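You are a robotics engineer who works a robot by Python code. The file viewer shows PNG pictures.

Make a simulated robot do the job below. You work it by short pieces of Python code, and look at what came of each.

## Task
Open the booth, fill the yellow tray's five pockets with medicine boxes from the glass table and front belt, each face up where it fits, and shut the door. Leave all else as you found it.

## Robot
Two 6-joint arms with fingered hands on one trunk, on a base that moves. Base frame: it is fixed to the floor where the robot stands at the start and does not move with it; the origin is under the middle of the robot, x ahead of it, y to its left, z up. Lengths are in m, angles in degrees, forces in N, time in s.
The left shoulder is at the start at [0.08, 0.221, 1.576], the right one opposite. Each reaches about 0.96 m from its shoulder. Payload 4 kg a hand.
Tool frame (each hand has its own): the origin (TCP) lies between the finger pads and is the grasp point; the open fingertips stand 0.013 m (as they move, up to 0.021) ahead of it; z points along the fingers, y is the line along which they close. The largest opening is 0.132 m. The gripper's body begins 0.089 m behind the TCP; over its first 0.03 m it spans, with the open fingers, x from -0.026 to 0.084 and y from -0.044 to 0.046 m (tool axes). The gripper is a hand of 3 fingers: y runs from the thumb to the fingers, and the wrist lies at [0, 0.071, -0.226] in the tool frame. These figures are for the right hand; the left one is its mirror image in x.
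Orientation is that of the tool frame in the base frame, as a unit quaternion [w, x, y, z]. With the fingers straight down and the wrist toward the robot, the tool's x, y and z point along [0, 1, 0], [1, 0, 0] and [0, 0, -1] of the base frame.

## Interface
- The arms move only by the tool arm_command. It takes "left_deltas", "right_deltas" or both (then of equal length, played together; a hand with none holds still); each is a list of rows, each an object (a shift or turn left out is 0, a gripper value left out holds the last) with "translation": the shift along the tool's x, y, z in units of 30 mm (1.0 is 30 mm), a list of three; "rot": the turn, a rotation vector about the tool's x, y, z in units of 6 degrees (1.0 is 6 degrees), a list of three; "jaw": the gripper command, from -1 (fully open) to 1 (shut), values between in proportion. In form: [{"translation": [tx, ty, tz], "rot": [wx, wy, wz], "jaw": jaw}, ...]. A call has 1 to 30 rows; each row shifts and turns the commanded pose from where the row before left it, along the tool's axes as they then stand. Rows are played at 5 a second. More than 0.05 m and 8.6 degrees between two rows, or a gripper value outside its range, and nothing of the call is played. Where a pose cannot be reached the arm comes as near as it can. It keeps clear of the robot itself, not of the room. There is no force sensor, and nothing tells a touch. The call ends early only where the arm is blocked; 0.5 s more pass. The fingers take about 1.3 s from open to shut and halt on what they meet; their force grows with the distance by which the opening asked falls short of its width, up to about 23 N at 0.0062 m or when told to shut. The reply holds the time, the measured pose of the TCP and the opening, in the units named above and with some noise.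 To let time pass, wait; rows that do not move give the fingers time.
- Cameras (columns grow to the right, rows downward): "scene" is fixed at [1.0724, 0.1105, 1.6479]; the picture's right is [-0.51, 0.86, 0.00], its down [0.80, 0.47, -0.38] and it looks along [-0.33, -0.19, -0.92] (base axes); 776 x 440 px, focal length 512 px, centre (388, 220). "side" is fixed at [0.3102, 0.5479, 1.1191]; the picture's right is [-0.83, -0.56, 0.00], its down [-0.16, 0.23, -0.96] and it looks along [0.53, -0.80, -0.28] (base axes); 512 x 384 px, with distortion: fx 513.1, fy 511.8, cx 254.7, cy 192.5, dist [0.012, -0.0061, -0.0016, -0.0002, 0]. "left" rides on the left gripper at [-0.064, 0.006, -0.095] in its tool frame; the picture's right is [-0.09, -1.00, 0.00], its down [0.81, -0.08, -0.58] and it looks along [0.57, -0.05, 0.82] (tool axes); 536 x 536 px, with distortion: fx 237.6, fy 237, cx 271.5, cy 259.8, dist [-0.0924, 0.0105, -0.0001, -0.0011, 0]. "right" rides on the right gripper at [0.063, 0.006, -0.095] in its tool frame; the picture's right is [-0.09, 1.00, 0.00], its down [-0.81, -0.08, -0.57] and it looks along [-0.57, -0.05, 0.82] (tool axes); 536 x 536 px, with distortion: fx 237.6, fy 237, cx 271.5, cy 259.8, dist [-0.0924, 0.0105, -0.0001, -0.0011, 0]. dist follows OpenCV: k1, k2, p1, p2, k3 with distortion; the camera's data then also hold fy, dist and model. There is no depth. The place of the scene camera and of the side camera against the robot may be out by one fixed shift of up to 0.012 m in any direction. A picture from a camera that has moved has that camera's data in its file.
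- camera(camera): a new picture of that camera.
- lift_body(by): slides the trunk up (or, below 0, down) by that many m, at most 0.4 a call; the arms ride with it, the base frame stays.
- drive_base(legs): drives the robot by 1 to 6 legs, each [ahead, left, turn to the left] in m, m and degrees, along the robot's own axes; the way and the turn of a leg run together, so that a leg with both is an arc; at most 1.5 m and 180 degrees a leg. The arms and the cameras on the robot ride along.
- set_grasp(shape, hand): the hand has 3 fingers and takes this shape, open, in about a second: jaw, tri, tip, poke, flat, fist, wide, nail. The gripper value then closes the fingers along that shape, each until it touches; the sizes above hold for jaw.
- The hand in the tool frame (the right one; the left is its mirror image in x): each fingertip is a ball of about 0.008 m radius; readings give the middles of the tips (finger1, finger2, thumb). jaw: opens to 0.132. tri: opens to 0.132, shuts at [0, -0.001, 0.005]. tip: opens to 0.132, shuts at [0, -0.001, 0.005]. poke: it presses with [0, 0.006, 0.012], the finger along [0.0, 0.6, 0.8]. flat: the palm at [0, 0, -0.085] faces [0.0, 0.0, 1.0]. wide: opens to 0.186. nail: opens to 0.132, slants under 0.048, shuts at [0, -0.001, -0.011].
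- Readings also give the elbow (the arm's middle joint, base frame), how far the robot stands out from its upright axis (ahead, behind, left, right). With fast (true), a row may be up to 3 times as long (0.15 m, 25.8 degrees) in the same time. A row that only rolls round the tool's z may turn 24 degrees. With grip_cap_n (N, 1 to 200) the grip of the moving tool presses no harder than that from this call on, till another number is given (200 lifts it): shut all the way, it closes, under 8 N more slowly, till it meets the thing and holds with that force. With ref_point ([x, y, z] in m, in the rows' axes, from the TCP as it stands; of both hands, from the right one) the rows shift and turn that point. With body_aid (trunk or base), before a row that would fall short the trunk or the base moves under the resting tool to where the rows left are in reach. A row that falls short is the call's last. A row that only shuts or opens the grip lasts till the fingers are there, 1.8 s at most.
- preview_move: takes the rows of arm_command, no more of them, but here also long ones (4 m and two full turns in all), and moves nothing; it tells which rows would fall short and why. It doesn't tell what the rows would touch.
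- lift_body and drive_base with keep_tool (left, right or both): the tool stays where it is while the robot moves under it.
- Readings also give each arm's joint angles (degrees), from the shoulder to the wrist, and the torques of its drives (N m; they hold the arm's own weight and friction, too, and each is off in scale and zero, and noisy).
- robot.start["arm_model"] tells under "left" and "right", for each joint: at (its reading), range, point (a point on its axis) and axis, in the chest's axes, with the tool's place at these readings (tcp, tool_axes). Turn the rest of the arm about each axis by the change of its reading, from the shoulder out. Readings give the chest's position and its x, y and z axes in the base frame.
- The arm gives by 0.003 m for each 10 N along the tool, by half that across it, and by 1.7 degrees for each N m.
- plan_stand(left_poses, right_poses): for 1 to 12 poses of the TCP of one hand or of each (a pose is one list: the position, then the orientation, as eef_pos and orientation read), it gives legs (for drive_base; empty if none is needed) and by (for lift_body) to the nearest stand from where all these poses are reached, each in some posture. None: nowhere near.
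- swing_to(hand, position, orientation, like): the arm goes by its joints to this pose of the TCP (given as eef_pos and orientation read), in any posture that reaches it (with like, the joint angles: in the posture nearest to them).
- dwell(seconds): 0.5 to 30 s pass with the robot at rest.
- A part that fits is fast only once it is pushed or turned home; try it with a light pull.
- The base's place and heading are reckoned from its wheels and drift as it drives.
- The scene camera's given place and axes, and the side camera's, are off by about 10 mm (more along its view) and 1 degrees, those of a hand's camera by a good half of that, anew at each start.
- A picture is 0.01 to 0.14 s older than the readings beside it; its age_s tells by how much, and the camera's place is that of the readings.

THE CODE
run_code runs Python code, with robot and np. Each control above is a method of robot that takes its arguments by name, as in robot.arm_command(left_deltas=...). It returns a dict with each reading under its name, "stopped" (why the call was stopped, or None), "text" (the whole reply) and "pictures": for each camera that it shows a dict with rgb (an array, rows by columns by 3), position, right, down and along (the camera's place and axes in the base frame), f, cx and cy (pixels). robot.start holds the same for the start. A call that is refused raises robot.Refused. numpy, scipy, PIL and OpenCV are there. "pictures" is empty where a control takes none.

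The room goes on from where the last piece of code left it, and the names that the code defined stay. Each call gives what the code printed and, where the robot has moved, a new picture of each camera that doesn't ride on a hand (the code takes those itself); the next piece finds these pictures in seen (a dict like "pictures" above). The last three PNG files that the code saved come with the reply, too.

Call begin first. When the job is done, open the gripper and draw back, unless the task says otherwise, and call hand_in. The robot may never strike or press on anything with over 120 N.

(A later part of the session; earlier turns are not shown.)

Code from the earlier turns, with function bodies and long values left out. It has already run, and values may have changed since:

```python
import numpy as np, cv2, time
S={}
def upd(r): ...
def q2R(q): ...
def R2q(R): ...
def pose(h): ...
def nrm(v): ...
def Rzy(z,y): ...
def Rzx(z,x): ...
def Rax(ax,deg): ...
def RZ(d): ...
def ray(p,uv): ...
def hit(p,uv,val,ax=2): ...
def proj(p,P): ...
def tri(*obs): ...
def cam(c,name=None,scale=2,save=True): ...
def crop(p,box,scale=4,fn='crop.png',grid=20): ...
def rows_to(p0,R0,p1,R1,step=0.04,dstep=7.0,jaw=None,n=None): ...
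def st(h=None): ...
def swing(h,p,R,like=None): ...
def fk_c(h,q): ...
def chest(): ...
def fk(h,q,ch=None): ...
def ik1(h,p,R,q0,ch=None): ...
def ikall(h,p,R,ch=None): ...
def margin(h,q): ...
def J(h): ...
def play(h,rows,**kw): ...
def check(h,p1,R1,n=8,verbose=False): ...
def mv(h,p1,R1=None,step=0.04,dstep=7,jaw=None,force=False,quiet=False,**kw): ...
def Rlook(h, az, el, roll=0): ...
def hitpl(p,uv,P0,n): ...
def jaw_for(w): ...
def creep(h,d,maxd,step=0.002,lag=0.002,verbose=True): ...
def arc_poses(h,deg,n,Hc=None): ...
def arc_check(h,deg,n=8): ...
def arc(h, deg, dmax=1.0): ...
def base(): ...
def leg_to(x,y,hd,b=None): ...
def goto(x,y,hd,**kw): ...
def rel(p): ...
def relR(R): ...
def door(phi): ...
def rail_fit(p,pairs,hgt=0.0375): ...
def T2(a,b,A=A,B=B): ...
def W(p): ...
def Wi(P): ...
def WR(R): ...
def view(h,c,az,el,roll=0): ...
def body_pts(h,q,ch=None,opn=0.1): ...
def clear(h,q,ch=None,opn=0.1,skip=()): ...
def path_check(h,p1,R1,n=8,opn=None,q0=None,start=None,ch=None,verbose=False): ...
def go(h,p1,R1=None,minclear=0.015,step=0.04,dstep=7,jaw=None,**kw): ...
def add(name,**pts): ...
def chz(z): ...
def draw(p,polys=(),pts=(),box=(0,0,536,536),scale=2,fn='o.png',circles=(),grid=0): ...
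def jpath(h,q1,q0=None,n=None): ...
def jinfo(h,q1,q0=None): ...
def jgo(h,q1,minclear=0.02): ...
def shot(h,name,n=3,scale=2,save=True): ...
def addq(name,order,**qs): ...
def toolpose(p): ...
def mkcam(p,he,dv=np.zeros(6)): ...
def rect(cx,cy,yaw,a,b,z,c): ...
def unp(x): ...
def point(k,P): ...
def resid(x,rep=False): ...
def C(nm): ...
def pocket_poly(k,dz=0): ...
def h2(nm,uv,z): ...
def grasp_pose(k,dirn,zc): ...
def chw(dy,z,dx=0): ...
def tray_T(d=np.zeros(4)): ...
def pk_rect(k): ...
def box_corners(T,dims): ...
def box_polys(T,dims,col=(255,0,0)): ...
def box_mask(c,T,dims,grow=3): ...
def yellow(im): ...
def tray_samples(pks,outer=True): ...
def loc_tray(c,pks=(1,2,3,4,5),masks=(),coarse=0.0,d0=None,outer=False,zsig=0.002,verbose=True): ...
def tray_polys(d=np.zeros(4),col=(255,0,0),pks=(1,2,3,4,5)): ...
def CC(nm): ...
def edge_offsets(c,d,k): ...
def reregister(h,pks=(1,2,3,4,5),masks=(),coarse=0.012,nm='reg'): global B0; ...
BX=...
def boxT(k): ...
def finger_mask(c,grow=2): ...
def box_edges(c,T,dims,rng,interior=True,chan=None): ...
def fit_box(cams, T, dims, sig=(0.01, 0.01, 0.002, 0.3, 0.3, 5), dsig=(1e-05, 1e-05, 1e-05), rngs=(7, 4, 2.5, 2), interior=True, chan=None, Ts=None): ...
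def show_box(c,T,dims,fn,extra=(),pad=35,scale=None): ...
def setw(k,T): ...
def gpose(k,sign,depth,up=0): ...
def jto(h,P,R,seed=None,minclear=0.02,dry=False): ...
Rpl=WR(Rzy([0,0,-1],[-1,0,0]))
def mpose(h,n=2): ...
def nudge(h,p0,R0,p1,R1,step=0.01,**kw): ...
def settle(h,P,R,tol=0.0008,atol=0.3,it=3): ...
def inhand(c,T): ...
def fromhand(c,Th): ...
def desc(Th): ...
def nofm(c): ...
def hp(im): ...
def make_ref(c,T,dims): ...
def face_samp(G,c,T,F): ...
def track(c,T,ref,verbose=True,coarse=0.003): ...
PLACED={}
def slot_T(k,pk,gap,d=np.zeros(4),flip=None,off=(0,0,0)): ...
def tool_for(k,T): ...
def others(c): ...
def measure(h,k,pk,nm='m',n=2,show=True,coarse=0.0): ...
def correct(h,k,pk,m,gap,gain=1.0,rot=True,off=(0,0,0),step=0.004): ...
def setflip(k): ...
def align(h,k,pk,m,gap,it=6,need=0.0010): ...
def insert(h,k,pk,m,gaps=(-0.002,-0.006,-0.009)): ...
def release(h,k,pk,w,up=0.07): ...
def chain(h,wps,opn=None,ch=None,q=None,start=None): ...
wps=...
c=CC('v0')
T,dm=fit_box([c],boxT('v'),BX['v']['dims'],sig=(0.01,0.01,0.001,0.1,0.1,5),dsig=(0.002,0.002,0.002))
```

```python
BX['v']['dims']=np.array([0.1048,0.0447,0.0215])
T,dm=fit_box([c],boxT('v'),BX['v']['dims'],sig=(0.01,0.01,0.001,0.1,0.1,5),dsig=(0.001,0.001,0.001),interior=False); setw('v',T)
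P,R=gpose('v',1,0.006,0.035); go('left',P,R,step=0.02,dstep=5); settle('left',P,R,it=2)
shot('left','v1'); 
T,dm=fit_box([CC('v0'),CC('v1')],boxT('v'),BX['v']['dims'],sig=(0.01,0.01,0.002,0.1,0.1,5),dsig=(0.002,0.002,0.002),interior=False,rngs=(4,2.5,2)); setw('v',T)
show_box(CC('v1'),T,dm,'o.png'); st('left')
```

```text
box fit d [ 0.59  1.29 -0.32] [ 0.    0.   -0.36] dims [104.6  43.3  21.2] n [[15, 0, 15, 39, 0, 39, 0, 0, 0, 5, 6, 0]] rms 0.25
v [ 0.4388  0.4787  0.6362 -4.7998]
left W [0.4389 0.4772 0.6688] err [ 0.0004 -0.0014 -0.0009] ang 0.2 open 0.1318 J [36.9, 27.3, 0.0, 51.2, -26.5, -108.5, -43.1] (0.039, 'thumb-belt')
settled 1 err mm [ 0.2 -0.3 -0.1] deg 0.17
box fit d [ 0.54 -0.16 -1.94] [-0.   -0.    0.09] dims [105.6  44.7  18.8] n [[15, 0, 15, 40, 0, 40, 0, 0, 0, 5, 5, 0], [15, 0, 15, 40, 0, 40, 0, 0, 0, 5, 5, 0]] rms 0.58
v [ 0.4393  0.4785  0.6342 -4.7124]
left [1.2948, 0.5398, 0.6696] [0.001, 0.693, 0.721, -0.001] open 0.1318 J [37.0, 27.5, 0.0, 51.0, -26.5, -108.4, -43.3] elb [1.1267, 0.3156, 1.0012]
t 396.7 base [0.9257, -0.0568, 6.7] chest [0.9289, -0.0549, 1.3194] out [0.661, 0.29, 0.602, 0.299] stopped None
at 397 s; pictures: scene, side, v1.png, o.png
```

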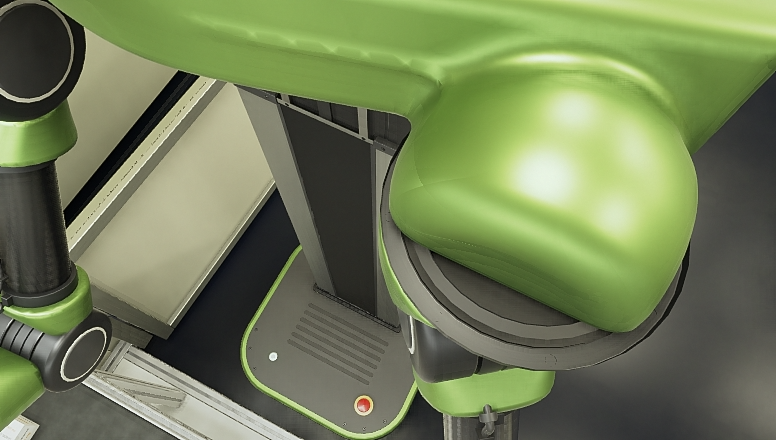

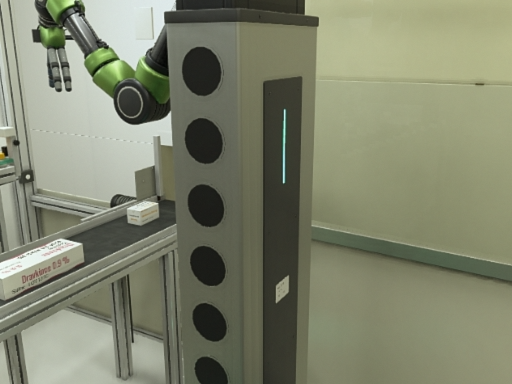

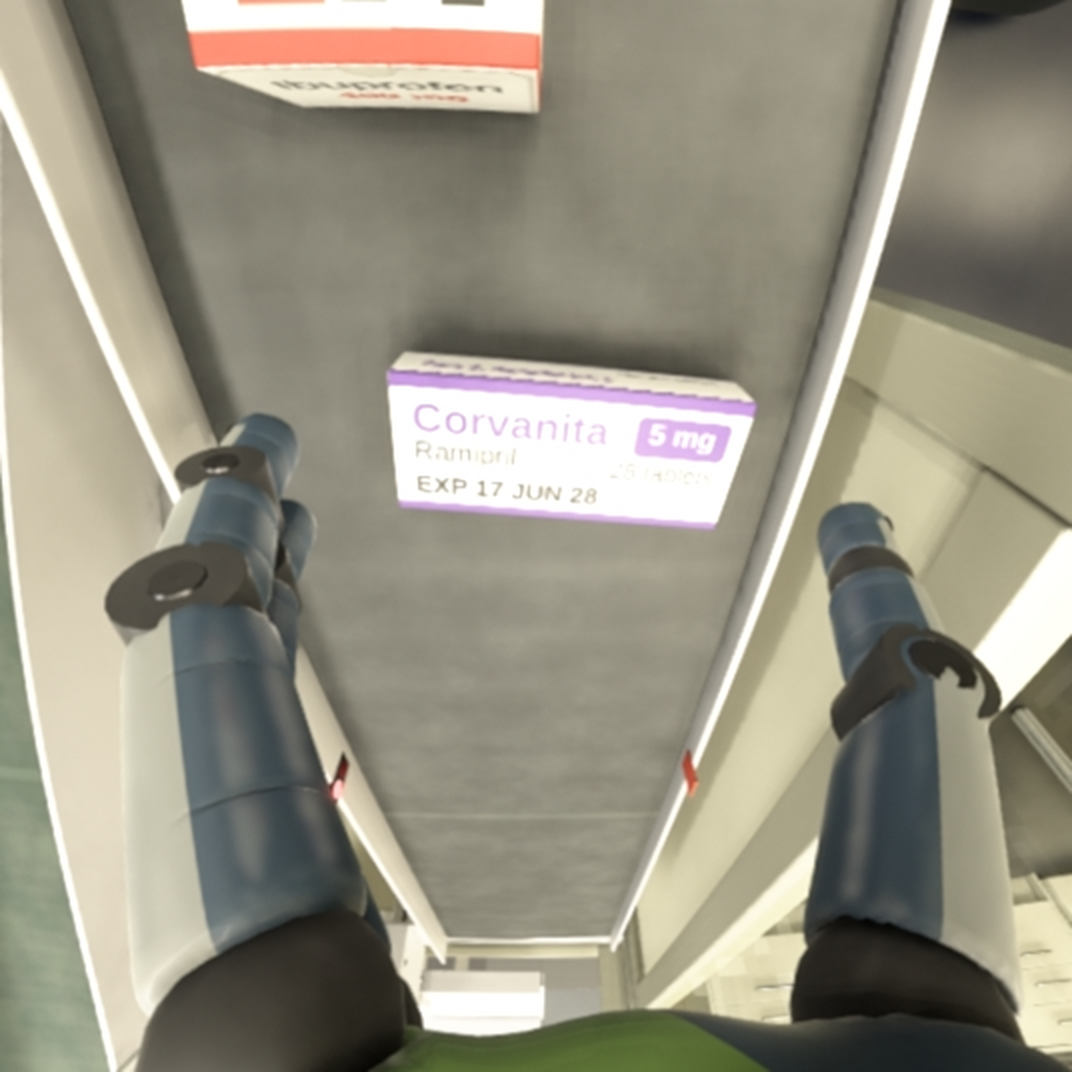

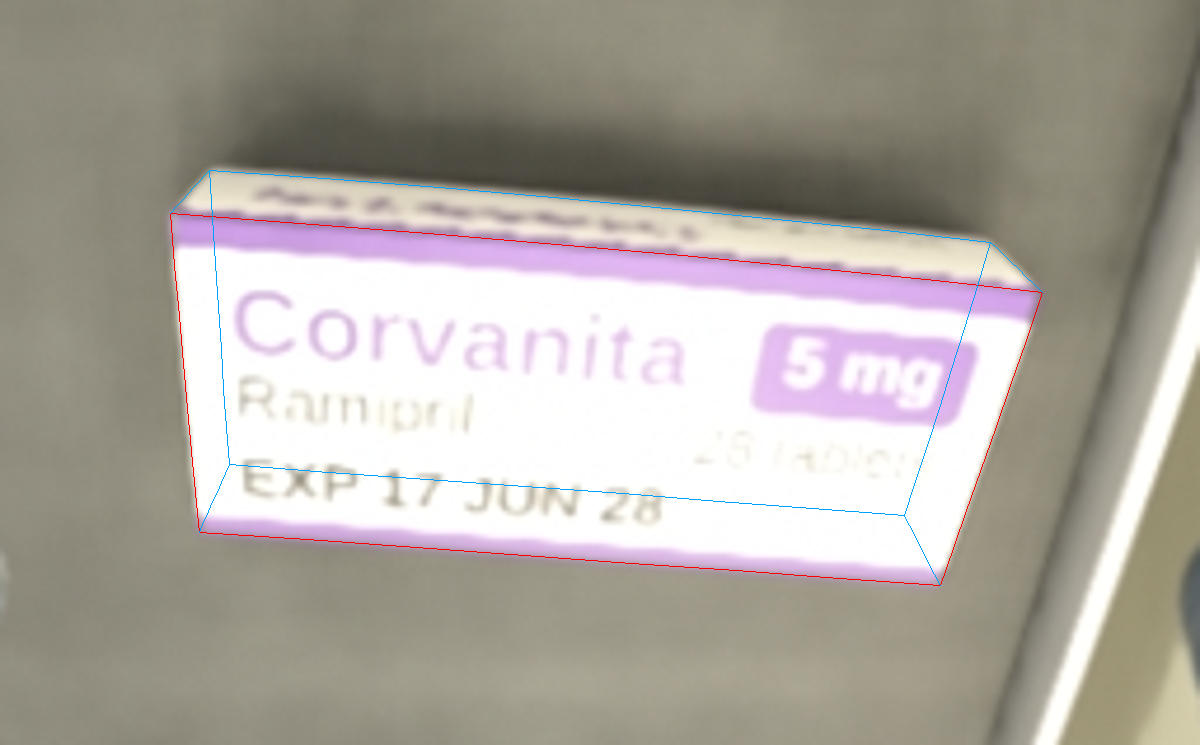

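```python
BX['v']['dims']=np.array([0.105,0.0445,0.0195]); BX['v']['w'][2]=0.635
play('left',[{'jaw':jaw_for(0.119)}],grip_cap_n=10)
P,R=gpose('v',1,0.006,0.012); go('left',P,R,step=0.01,minclear=-0.001); settle('left',P,R,it=1)
P,R=gpose('v',1,0.006,0.0); go('left',P,R,step=0.005,minclear=-0.001); settle('left',P,R,it=1)
shot('left','v2',save=False); c2=CC('v2'); print(c2['tips'])
T,dm=fit_box([CC('v0'),CC('v1'),c2],boxT('v'),BX['v']['dims'],sig=(0.01,0.01,0.002,0.1,0.1,5),dsig=(0.001,0.001,0.001),interior=False,rngs=(3,2))
Tref,_=fit_box([nofm(c2)],T,dm,sig=(0.005,0.005,0.001,0.1,0.1,3),rngs=(3,2),interior=False); desc(inhand(c2,Tref)); print(Wi(Tref[0]))
show_box(c2,Tref,dm,'o.png',pad=70)
```

```text
left W [0.4409 0.478  0.6466] err [ 0.0017 -0.0003  0.0011] ang 0.3 open 0.119 J [37.0, 29.9, 0.0, 42.6, -25.7, -103.2, -40.5] (0.014, 'thumb-belt')
settled 1 err mm [-0.5  1.1 -0.4] deg 0.63
left W [0.4388 0.4785 0.6345] err [-0.0005  0.      0.001 ] ang 0.5 open 0.119 J [37.1, 31.6, 0.0, 37.4, -25.4, -100.2, -38.8] (0.002, 'fing-belt')
settled 1 err mm [ 1.   0.6 -1.5] deg 0.33
[[-0.012   0.0686  0.0049]
 [ 0.0117  0.0677  0.0054]
 [ 0.     -0.0685  0.0036]]
box fit d [ 0.08 -0.7   1.26] [ 0.   -0.03 -0.08] dims [104.3  44.5  16.8] n [[15, 0, 15, 40, 0, 40, 0, 0, 0, 4, 4, 0], [15, 0, 15, 40, 0, 39, 0, 0, 0, 4, 4, 0], [9, 0, 4, 34, 0, 40, 0, 0, 0, 4, 0, 0]] rms 0.9
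box fit d [ 1.06  0.71 -0.56] [ 0.02 -0.01  0.19] dims [104.3  44.5  16.8] n [[15, 0, 15, 39, 0, 39, 0, 0, 0, 4, 0, 0]] rms 0.4
in hand mm [-0.7  0.5 -3.4] rot(tool xyz) [ 0.14  0.01 -0.32]
[0.4404 0.4784 0.6357]
at 407 s; pictures: scene, side, o.png
```

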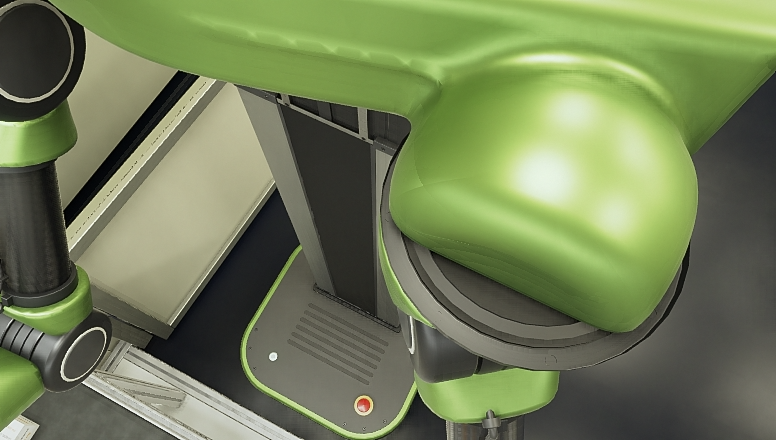

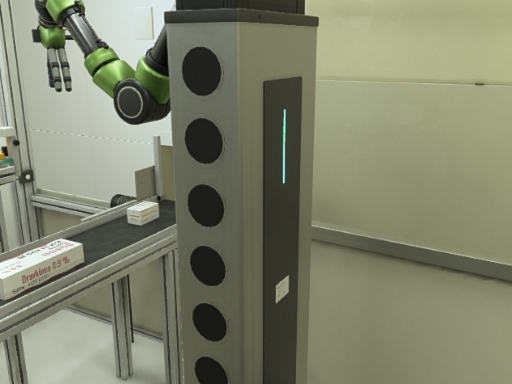

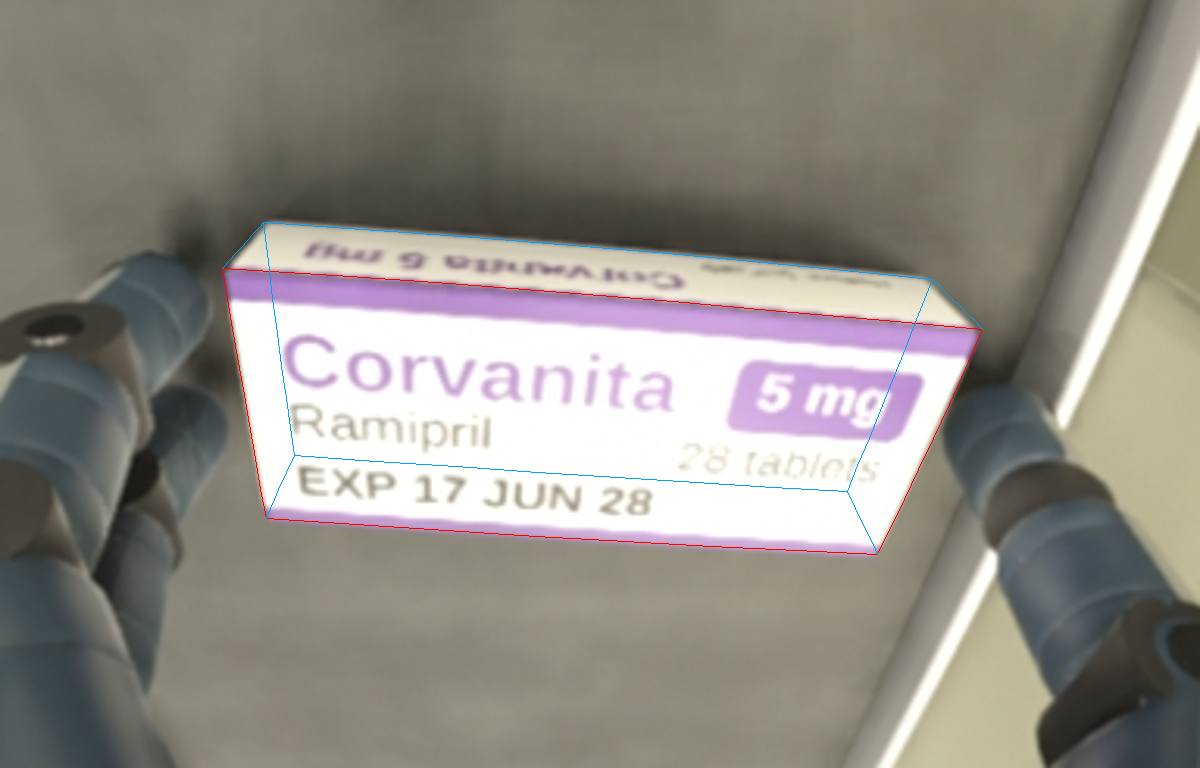

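```python
p,R=pose('left'); nudge('left',p,R,p+[0,0,0.002],R)
shot('left','v2',save=False); c2=nofm(CC('v2'))
Tref,dm=fit_box([c2],Tref,[0.1048,0.0445,0.0195],sig=(0.005,0.005,0.004,0.1,0.1,3),dsig=(0.0002,0.001,0.002),rngs=(4,2,1.5),interior=False); desc(inhand(c2,Tref)); print(Wi(Tref[0]))
Tref,dm=fit_box([c2],Tref,dm,sig=(0.005,0.005,0.004,0.1,0.1,3),dsig=(0.0002,0.001,0.002),rngs=(1.5,1.5),interior=True); desc(inhand(c2,Tref)); print(Wi(Tref[0]))
show_box(c2,Tref,dm,'o.png',pad=30)
```

```text
box fit d [-0.4   0.11  0.25] [-0.    0.   -0.07] dims [104.8  44.4  19.3] n [[15, 0, 15, 39, 0, 39, 0, 0, 0, 5, 5, 0]] rms 0.07
in hand mm [ 0.7  0.9 -0.6] rot(tool xyz) [ 0.12 -0.01 -0.26]
[0.44   0.4785 0.636 ]
box fit d [-0.   -0.01  0.01] [-0.    0.    0.01] dims [104.8  44.3  19.3] n [[15, 0, 15, 39, 0, 39, 0, 0, 0, 5, 5, 0]] rms 0.08
in hand mm [ 0.6  0.9 -0.6] rot(tool xyz) [ 0.12 -0.01 -0.27]
[0.44   0.4785 0.636 ]
at 409 s; pictures: scene, side, o.png
```

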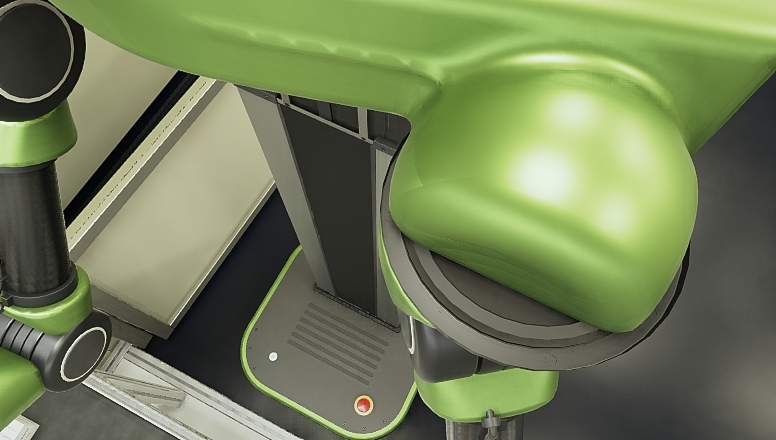

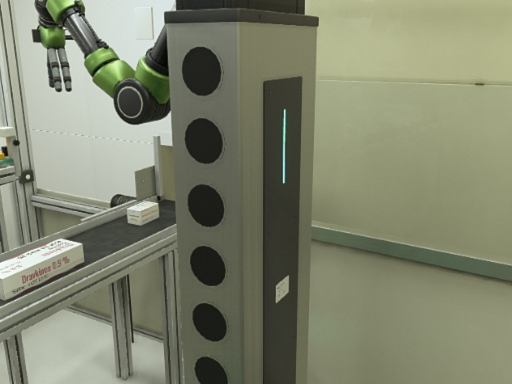

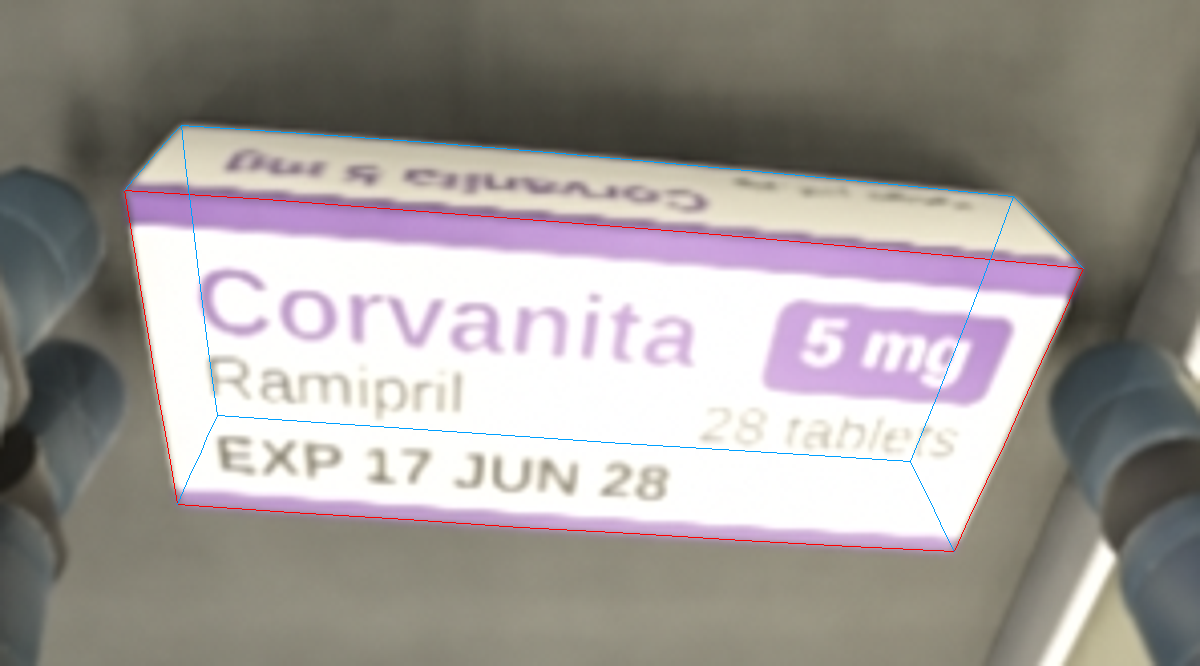

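```python
def grip_lift(h,k,c2,Tref,dm,up=0.03,cap=10):
    b=BX[k]; b['dims']=np.array(dm); b['ref']=make_ref(c2,Tref,dm); Th=inhand(c2,Tref)
    play(h,[{'jaw':1}],grip_cap_n=cap)
    shot(h,k+'3',n=2,save=False); c=CC(k+'3'); print(S[h+'_opening'],c['tips'].tolist())
    T=track(c,fromhand(c,Th),b['ref'],coarse=0.004); Th=inhand(c,T); desc(Th)
    p,R=pose(h); go(h,p+[0,0,up],R,step=0.01,minclear=-0.002)
    shot(h,k+'4',n=2,save=False); c=CC(k+'4'); print(S[h+'_opening'])
    T=track(c,fromhand(c,Th),b['ref']); Th=inhand(c,T); desc(Th); b['Th']=Th; setflip(k)
    show_box(c,T,dm,'o.png',pad=60)
grip_lift('left','v',c2,Tref,dm)
Ph,Rh=tool_for('v',slot_T('v',3,0.015))
wps=[(W([0.44,0.45,0.72]),RZ(135)@Rpl),(W([0.45,0.37,0.80]),RZ(85)@Rpl),(W([0.50,0.28,0.95]),RZ(45)@Rpl),(W([0.72,0.02,0.95]),RZ(5)@Rpl),(Ph+[0,0,0.04],Rh),(Ph,Rh),(Ph-[0,0,0.025],Rh)]
chain('left',wps)
```

```text
0.0994 [[-0.0128, 0.0585, 0.0045], [0.0124, 0.0589, 0.0048], [0.0004, -0.0579, 0.0046]]
track d [-0.6   0.69 -0.67] [ 0.77  0.2  -0.22] rms 0.18
in hand mm [1.3 0.3 0.1] rot(tool xyz) [ 0.32  0.76 -0.05]
left W [0.4381 0.4782 0.6646] err [-0.002  -0.0004 -0.0004] ang 0.1 open 0.0994 J [37.0, 27.4, 0.0, 50.2, -26.5, -107.4, -42.9] (0.008, 'thumb-belt')
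0.0994
track d [ 0.    0.02 -0.02] [-0.02  0.    0.  ] rms 0.19
in hand mm [1.3 0.3 0.1] rot(tool xyz) [ 0.32  0.73 -0.05]
[0.44 0.45 0.72] {'err': 0.0, 'margin': 7.9, 'jump': 5, 'clear': (0.04, 'thumb-belt'), 'q': array([  31.,   15.,    0.,   77.,  -40., -101.,  -81.])}
[0.45 0.37 0.8 ] {'err': 0.0, 'margin': 15.2, 'jump': 5, 'clear': (0.079, 'fing-plate'), 'q': array([  22.,    3.,    0.,  107.,  -35.,  -89., -123.])}
[0.5  0.28 0.95] {'err': 0.0, 'margin': 15.1, 'jump': 5, 'clear': (0.084, 'thumb-plate'), 'q': array([  12.,   11.,    0.,  124.,  -21., -100., -157.])}
[0.72 0.02 0.95] {'err': 0.0, 'margin': 8.9, 'jump': 9, 'clear': (0.106, 'thumb-plate'), 'q': array([ -14.,   39.,    0.,   78.,  -12.,  -79., -163.])}
[ 0.782  -0.0393  0.9187] {'err': 0.0, 'margin': 9.2, 'jump': 5, 'clear': (0.076, 'thumb-table'), 'q': array([ -17.,   52.,    0.,   48.,  -13.,  -63., -161.])}
[ 0.782  -0.0393  0.8787] {'err': 0.0, 'margin': 11.7, 'jump': 1, 'clear': (0.036, 'thumb-table'), 'q': array([ -17.,   52.,    0.,   42.,  -14.,  -56., -159.])}
[ 0.782  -0.0393  0.8537] {'err': 0.0, 'margin': 13.4, 'jump': 1, 'clear': (0.011, 'thumb-table'), 'q': array([ -17.,   53.,    0.,   36.,  -15.,  -52., -157.])}
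at 414 s; pictures: scene, side, o.png
```

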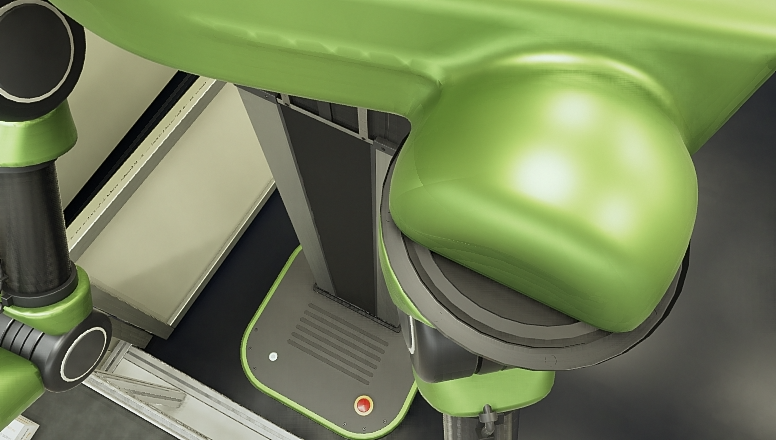

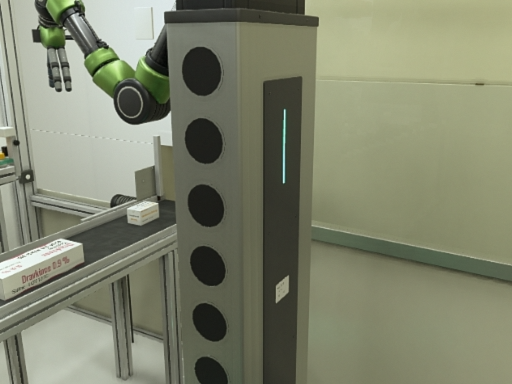

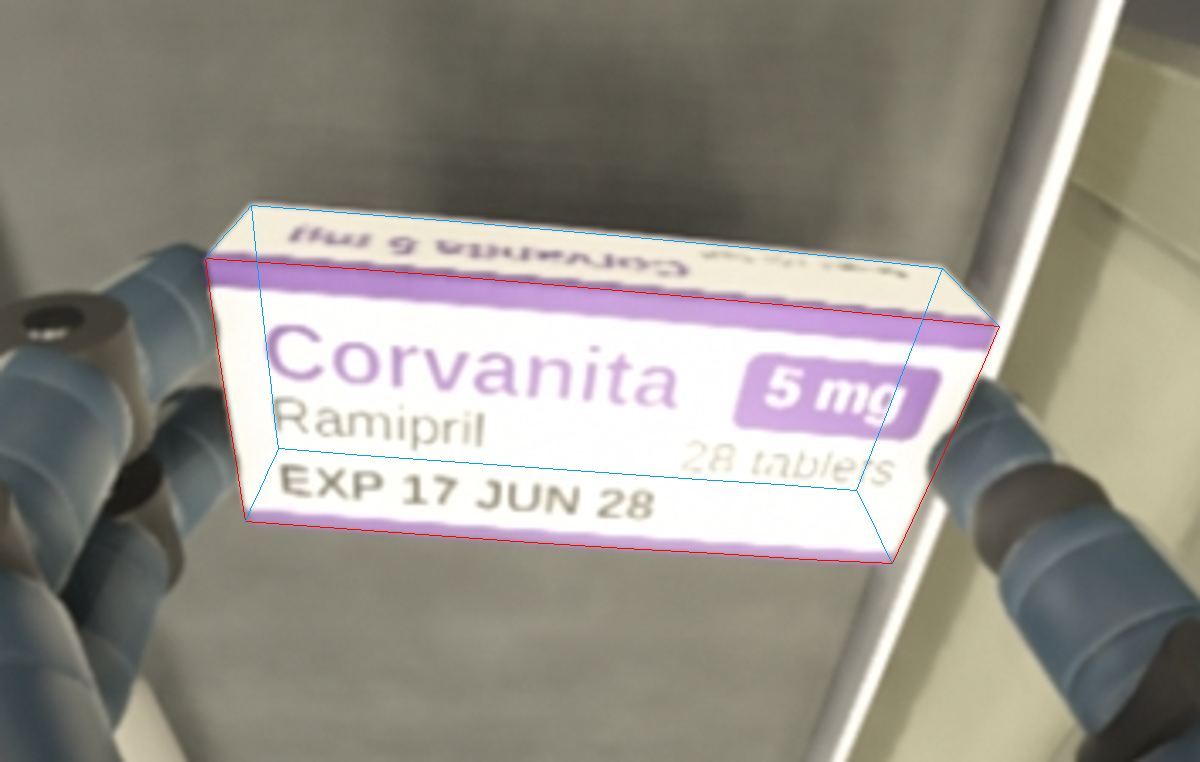

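```python
for P,R in wps[:3]: go('left',P,R,step=0.03,dstep=6)
go('left',W([0.72,0.02,0.97]),RZ(5)@Rpl,step=0.03)
upd(robot.lift_body(by=-0.04))
Ph,Rh=tool_for('v',slot_T('v',3,0.03)); go('left',Ph,Rh,step=0.02)
m=measure('left','v',3)
m=align('left','v',3,m,0.012,it=1)
m=align('left','v',3,m,0.003)
```

```text
left W [0.4389 0.4506 0.7212] err [-0.0011  0.0005  0.0012] ang 0.3 open 0.0993 J [31.3, 15.0, 0.0, 78.3, -39.6, -101.4, -81.1] (0.04, 'thumb-belt')
left W [0.4515 0.3697 0.7992] err [ 0.0016 -0.0001 -0.0008] ang 0.4 open 0.0993 J [22.3, 3.0, 0.0, 106.9, -34.6, -89.2, -122.9] (0.079, 'fing-plate')
left W [0.4989 0.2791 0.9505] err [-0.001  -0.0011  0.0005] ang 0.5 open 0.0993 J [11.7, 10.9, 0.0, 125.1, -21.4, -99.9, -157.0] (0.083, 'thumb-plate')
left W [0.7211 0.0192 0.9689] err [ 0.0011 -0.0007 -0.0011] ang 0.1 open 0.0993 J [-13.5, 40.1, 0.0, 80.5, -12.1, -82.1, -163.6] (0.109, 'thumb-plate')
left W [ 0.782  -0.0385  0.8919] err [-0.0001  0.0008 -0.0018] ang 0.3 open 0.0993 J [-16.9, 52.0, 0.0, 51.7, -12.7, -66.0, -161.5] (0.051, 'thumb-table')
tray d(mm,mm,deg,mm) [ 0.5   0.69 -0.04 -0.3 ] n 163 rms px 0.34
  bottom vs rim centre mm [-0.1 -0.5 28.6] rot [-0.24  0.33 -0.01] margins B F L R [2.  1.7 2.8 1.7] slip 0.17 0.08
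tray d(mm,mm,deg,mm) [-0.17  0.05 -0.09 -0.79] n 132 rms px 0.3
  bottom vs rim centre mm [-0.4  0.9 12.2] rot [ 0.15 -0.02 -0.03] margins B F L R [2.2 1.5 1.4 3.1] slip 0.01 0.12
tray d(mm,mm,deg,mm) [ 0.35  0.99 -0.09  0.1 ] n 118 rms px 0.49
  bottom vs rim centre mm [ 0.2 -0.4  2.9] rot [ 0.21 -0.01 -0.01] margins B F L R [1.6 2.1 2.7 1.9] slip 0.01 0.03
at 432 s; pictures: scene, side, m.png
```

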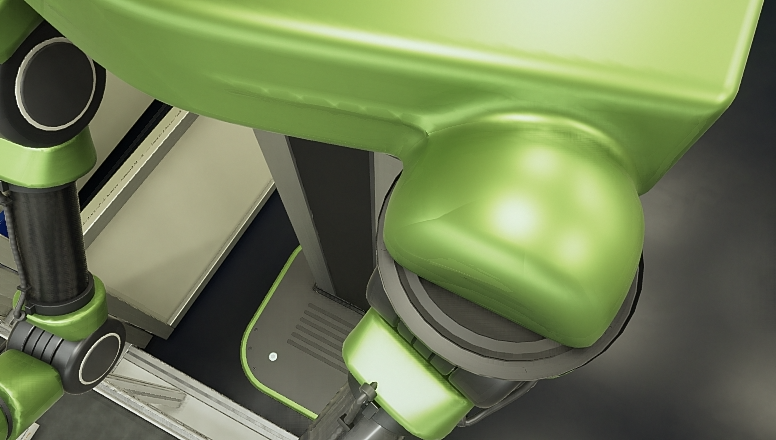

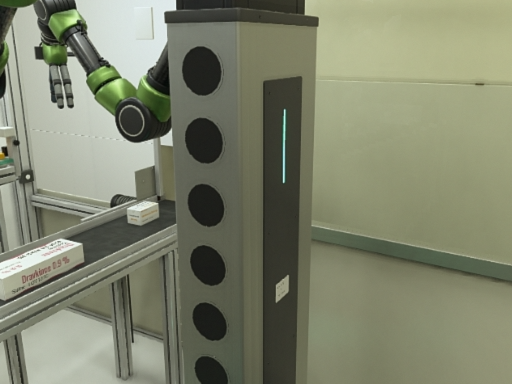

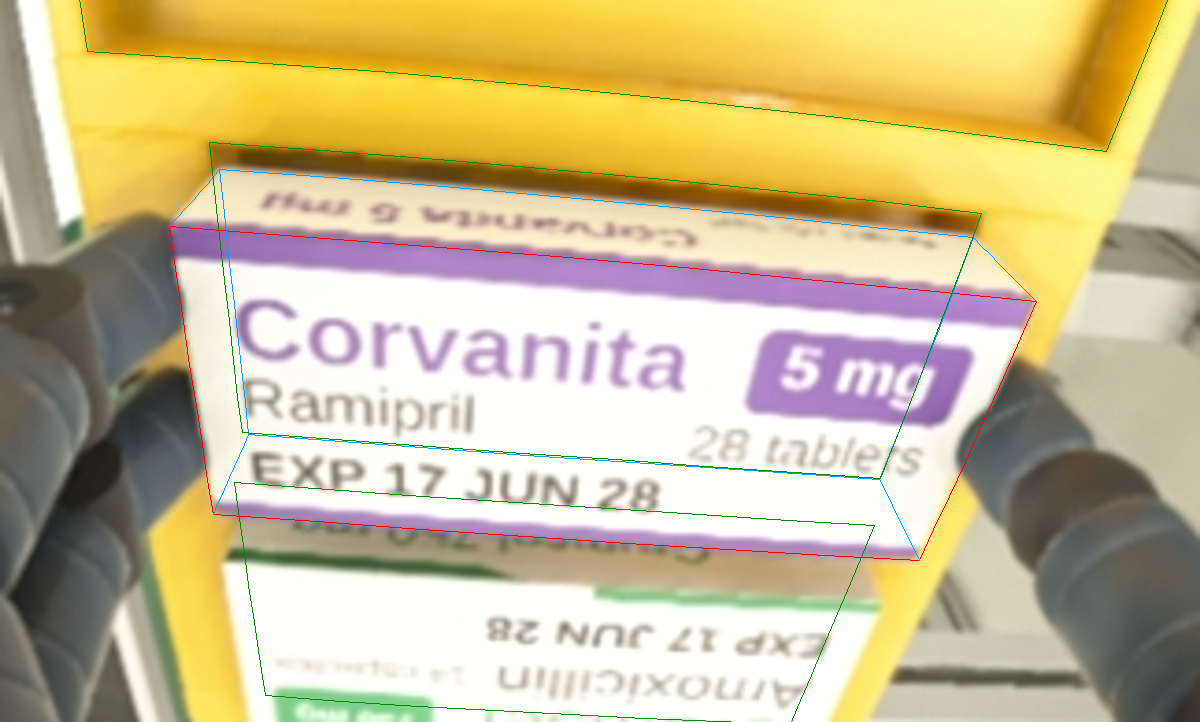

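```python
m=insert('left','v',3,m,gaps=(-0.002,-0.005))
if m['e'][2]<-0.0035 and m['slip'][1]<0.8:
    m=release('left','v',3,jaw_for(0.120))
```

```text
tray d(mm,mm,deg,mm) [ 0.47  0.57 -0.11  0.8 ] n 113 rms px 0.48
  bottom vs rim centre mm [-0.2  0.3 -2.3] rot [ 0.08 -0.05 -0.01] margins B F L R [2.  1.7 2.  2.5] slip 0.0 0.09
tray d(mm,mm,deg,mm) [ 0.16  0.61 -0.14 -0.64] n 109 rms px 0.5
  bottom vs rim centre mm [-0.1 -0.1 -5.4] rot [ 0.1  -0.03  0.01] margins B F L R [1.9 1.8 2.3 2.2] slip 0.0 0.01
open 0.1196 [[-0.0125, 0.0678, 0.0045], [0.0124, 0.0678, 0.0045], [-0.0006, -0.0684, 0.0042]]
tray d(mm,mm,deg,mm) [ 0.18  0.54 -0.11 -0.59] n 110 rms px 0.47
  bottom vs rim centre mm [ -0.6   0.9 -10. ] rot [ 0.09  0.18 -0.43] margins B F L R [2.3 1.  1.  2.8] slip 4.87 0.46
left W [ 0.7823 -0.039   0.9284] err [ 0.0009 -0.0002  0.0006] ang 0.0 open 0.1196 J [-17.0, 53.0, 0.0, 55.6, -12.5, -70.6, -162.6] (0.042, 'thumb-table')
at 442 s; pictures: scene, side, m.png, rel.png, after.png
```

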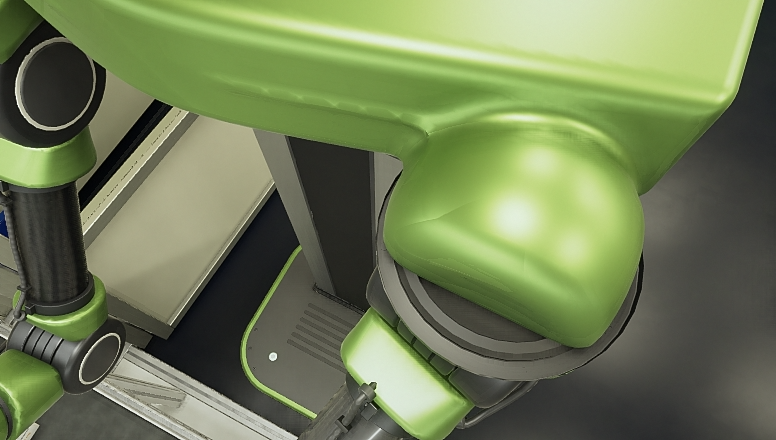

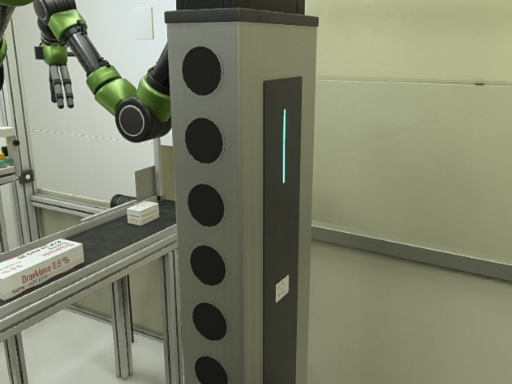

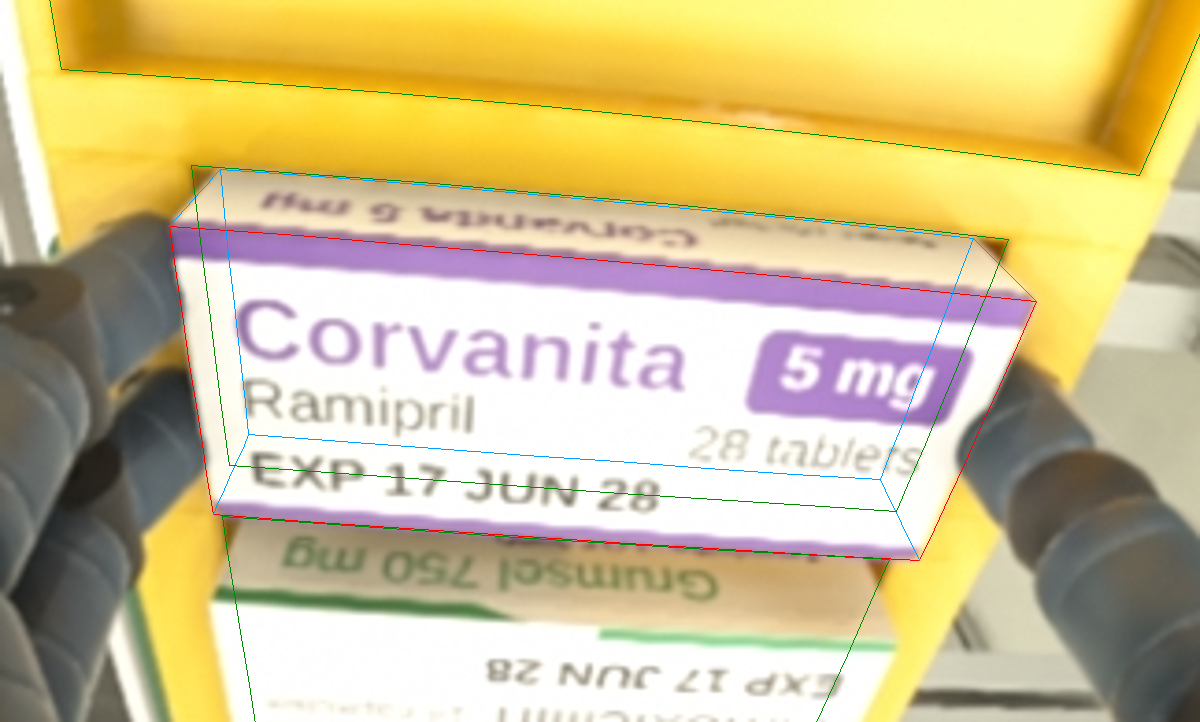

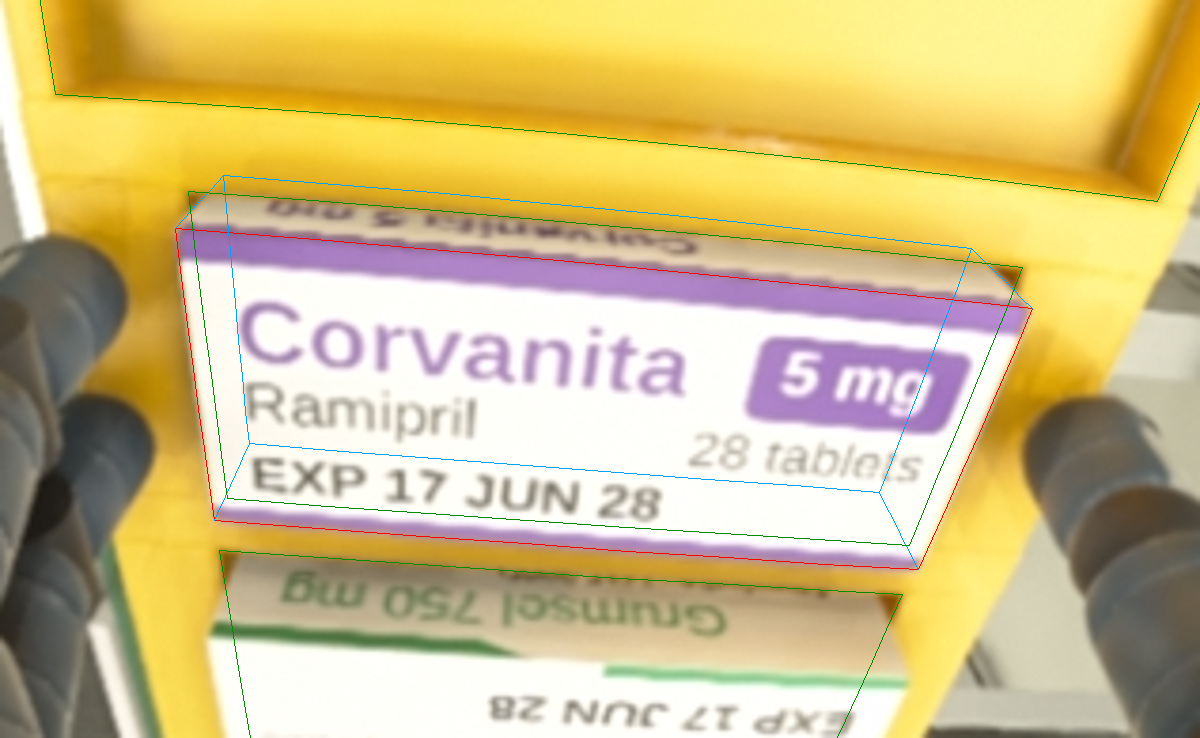

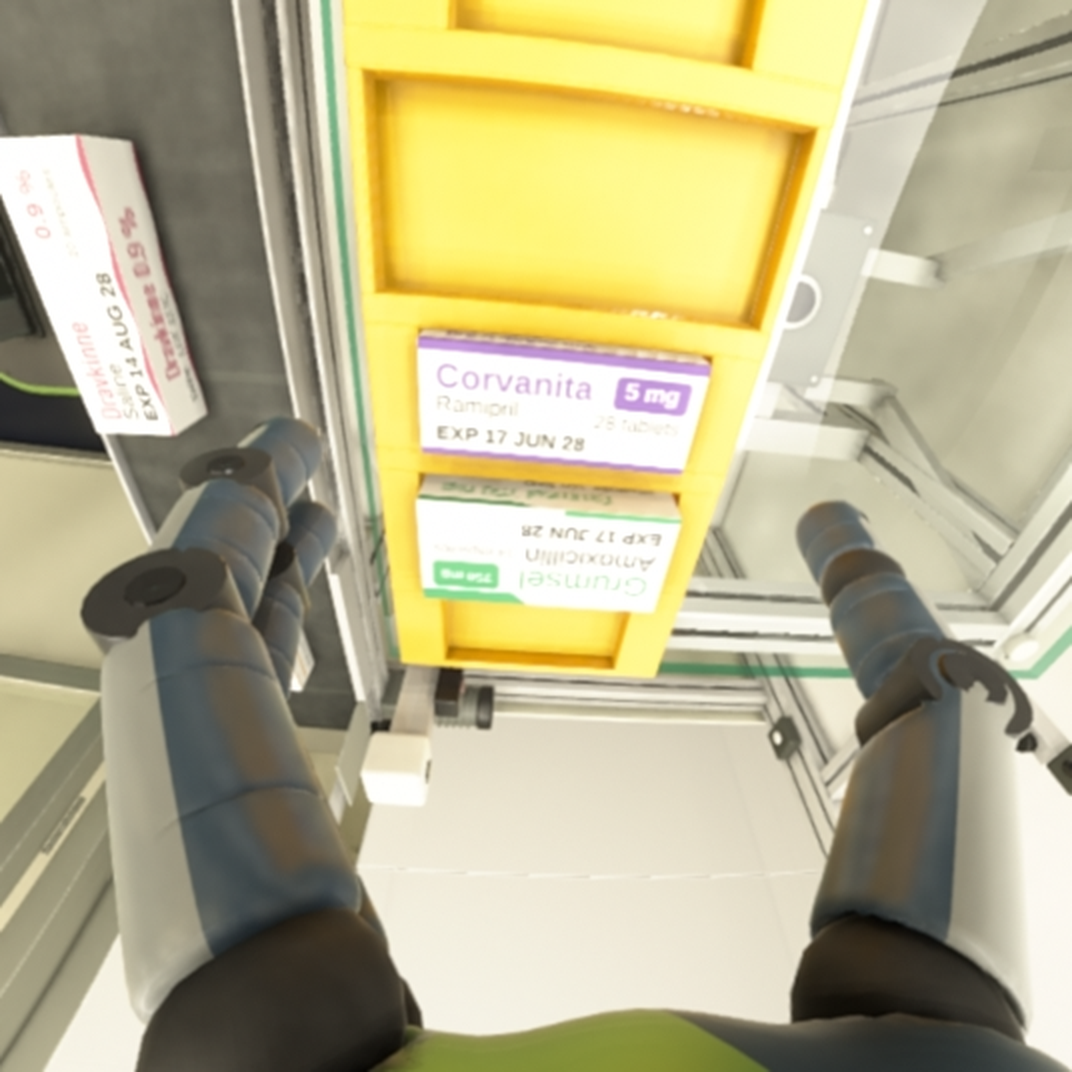

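```python
go('left',W([0.74,0.0,0.98]),RZ(5)@Rpl)
go('left',W([0.50,0.28,0.97]),RZ(45)@Rpl)
upd(robot.set_grasp(shape='wide',hand='left'))
for j in (-1,-0.7,-0.55,-0.4):
    play('left',[{'jaw':j}]); upd(robot.dwell(seconds=0.5)); print(j,S['left_opening'],S['left_fingertips'])
```

```text
left W [0.7391 0.0004 0.9795] err [-0.001   0.0003 -0.0005] ang 0.4 open 0.1196 J [-14.8, 47.2, 0.0, 76.1, -12.7, -85.3, -163.4] (0.093, 'thumb-table')
left W [0.5004 0.2788 0.9706] err [ 0.0005 -0.0012  0.0006] ang 0.4 open 0.1196 J [12.0, 18.1, 0.0, 128.3, -21.8, -109.6, -160.7] (0.103, 'cam-scan')
-1 0.1856 [[-0.0124, 0.1024, -0.0125], [0.0121, 0.1021, -0.0115], [0.0001, -0.1022, -0.0148]]
-0.7 0.1587 [[-0.0119, 0.0863, -0.003], [0.0114, 0.0874, -0.0026], [-0.0005, -0.0877, -0.0037]]
-0.55 0.143 [[-0.0116, 0.0799, 0.0018], [0.011, 0.0798, 0.0027], [0.0004, -0.0808, 0.0013]]
-0.4 0.129 [[-0.012, 0.0723, 0.0045], [0.0118, 0.0734, 0.0056], [-0.0001, -0.0742, 0.0046]]
at 453 s; pictures: scene, side
```

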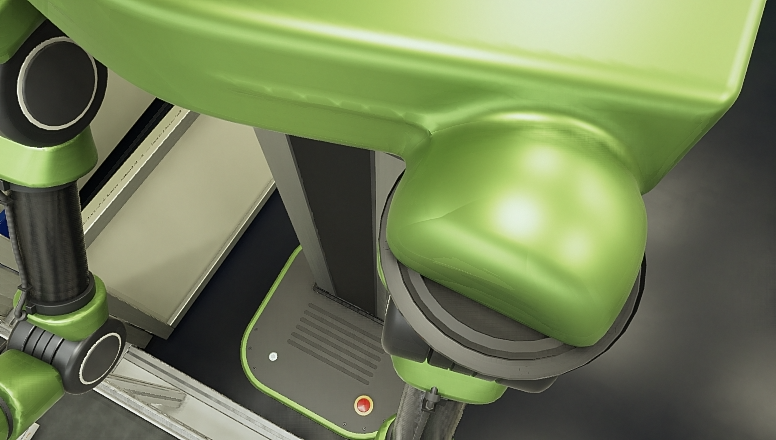

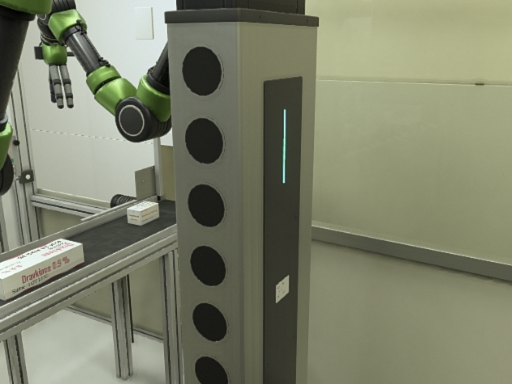

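```python
play('left',[{'jaw':-0.63}])
go('left',W([0.46,0.32,0.84]),RZ(75)@Rpl,step=0.03)
P,R=gpose('r',-1,0.012,0.06); go('left',P,R,step=0.03)
shot('left','r0',save=False); c=CC('r0')
T,dm=fit_box([c],boxT('r'),[0.1345,0.0597,0.043],sig=(0.01,0.01,0.001,0.1,0.1,5),dsig=(0.001,0.001,0.002),interior=False); setw('r',T); BX['r']['dims']=dm
show_box(c,T,dm,'o.png',pad=60)
```

```text
left W [0.461  0.3208 0.8399] err [ 0.0009  0.0009 -0.0001] ang 0.3 open 0.1511 J [15.5, 4.6, 0.0, 119.1, -34.3, -98.8, -133.5] (0.09, 'thumb-plate')
left W [0.4726 0.3237 0.7147] err [-0.0021  0.0003  0.0023] ang 0.1 open 0.1511 J [14.5, 3.2, 0.0, 98.8, -38.3, -88.8, -110.3] (0.039, 'palm-plate')
box fit d [ 0.16 -1.14  0.13] [-0.    0.02 -0.63] dims [134.7  59.2  47.8] n [[21, 51, 21, 0, 0, 0, 0, 51, 17, 0, 0, 15]] rms 0.46
r [ 0.4758  0.3232  0.6601 87.1424]
at 458 s; pictures: scene, side, o.png
```

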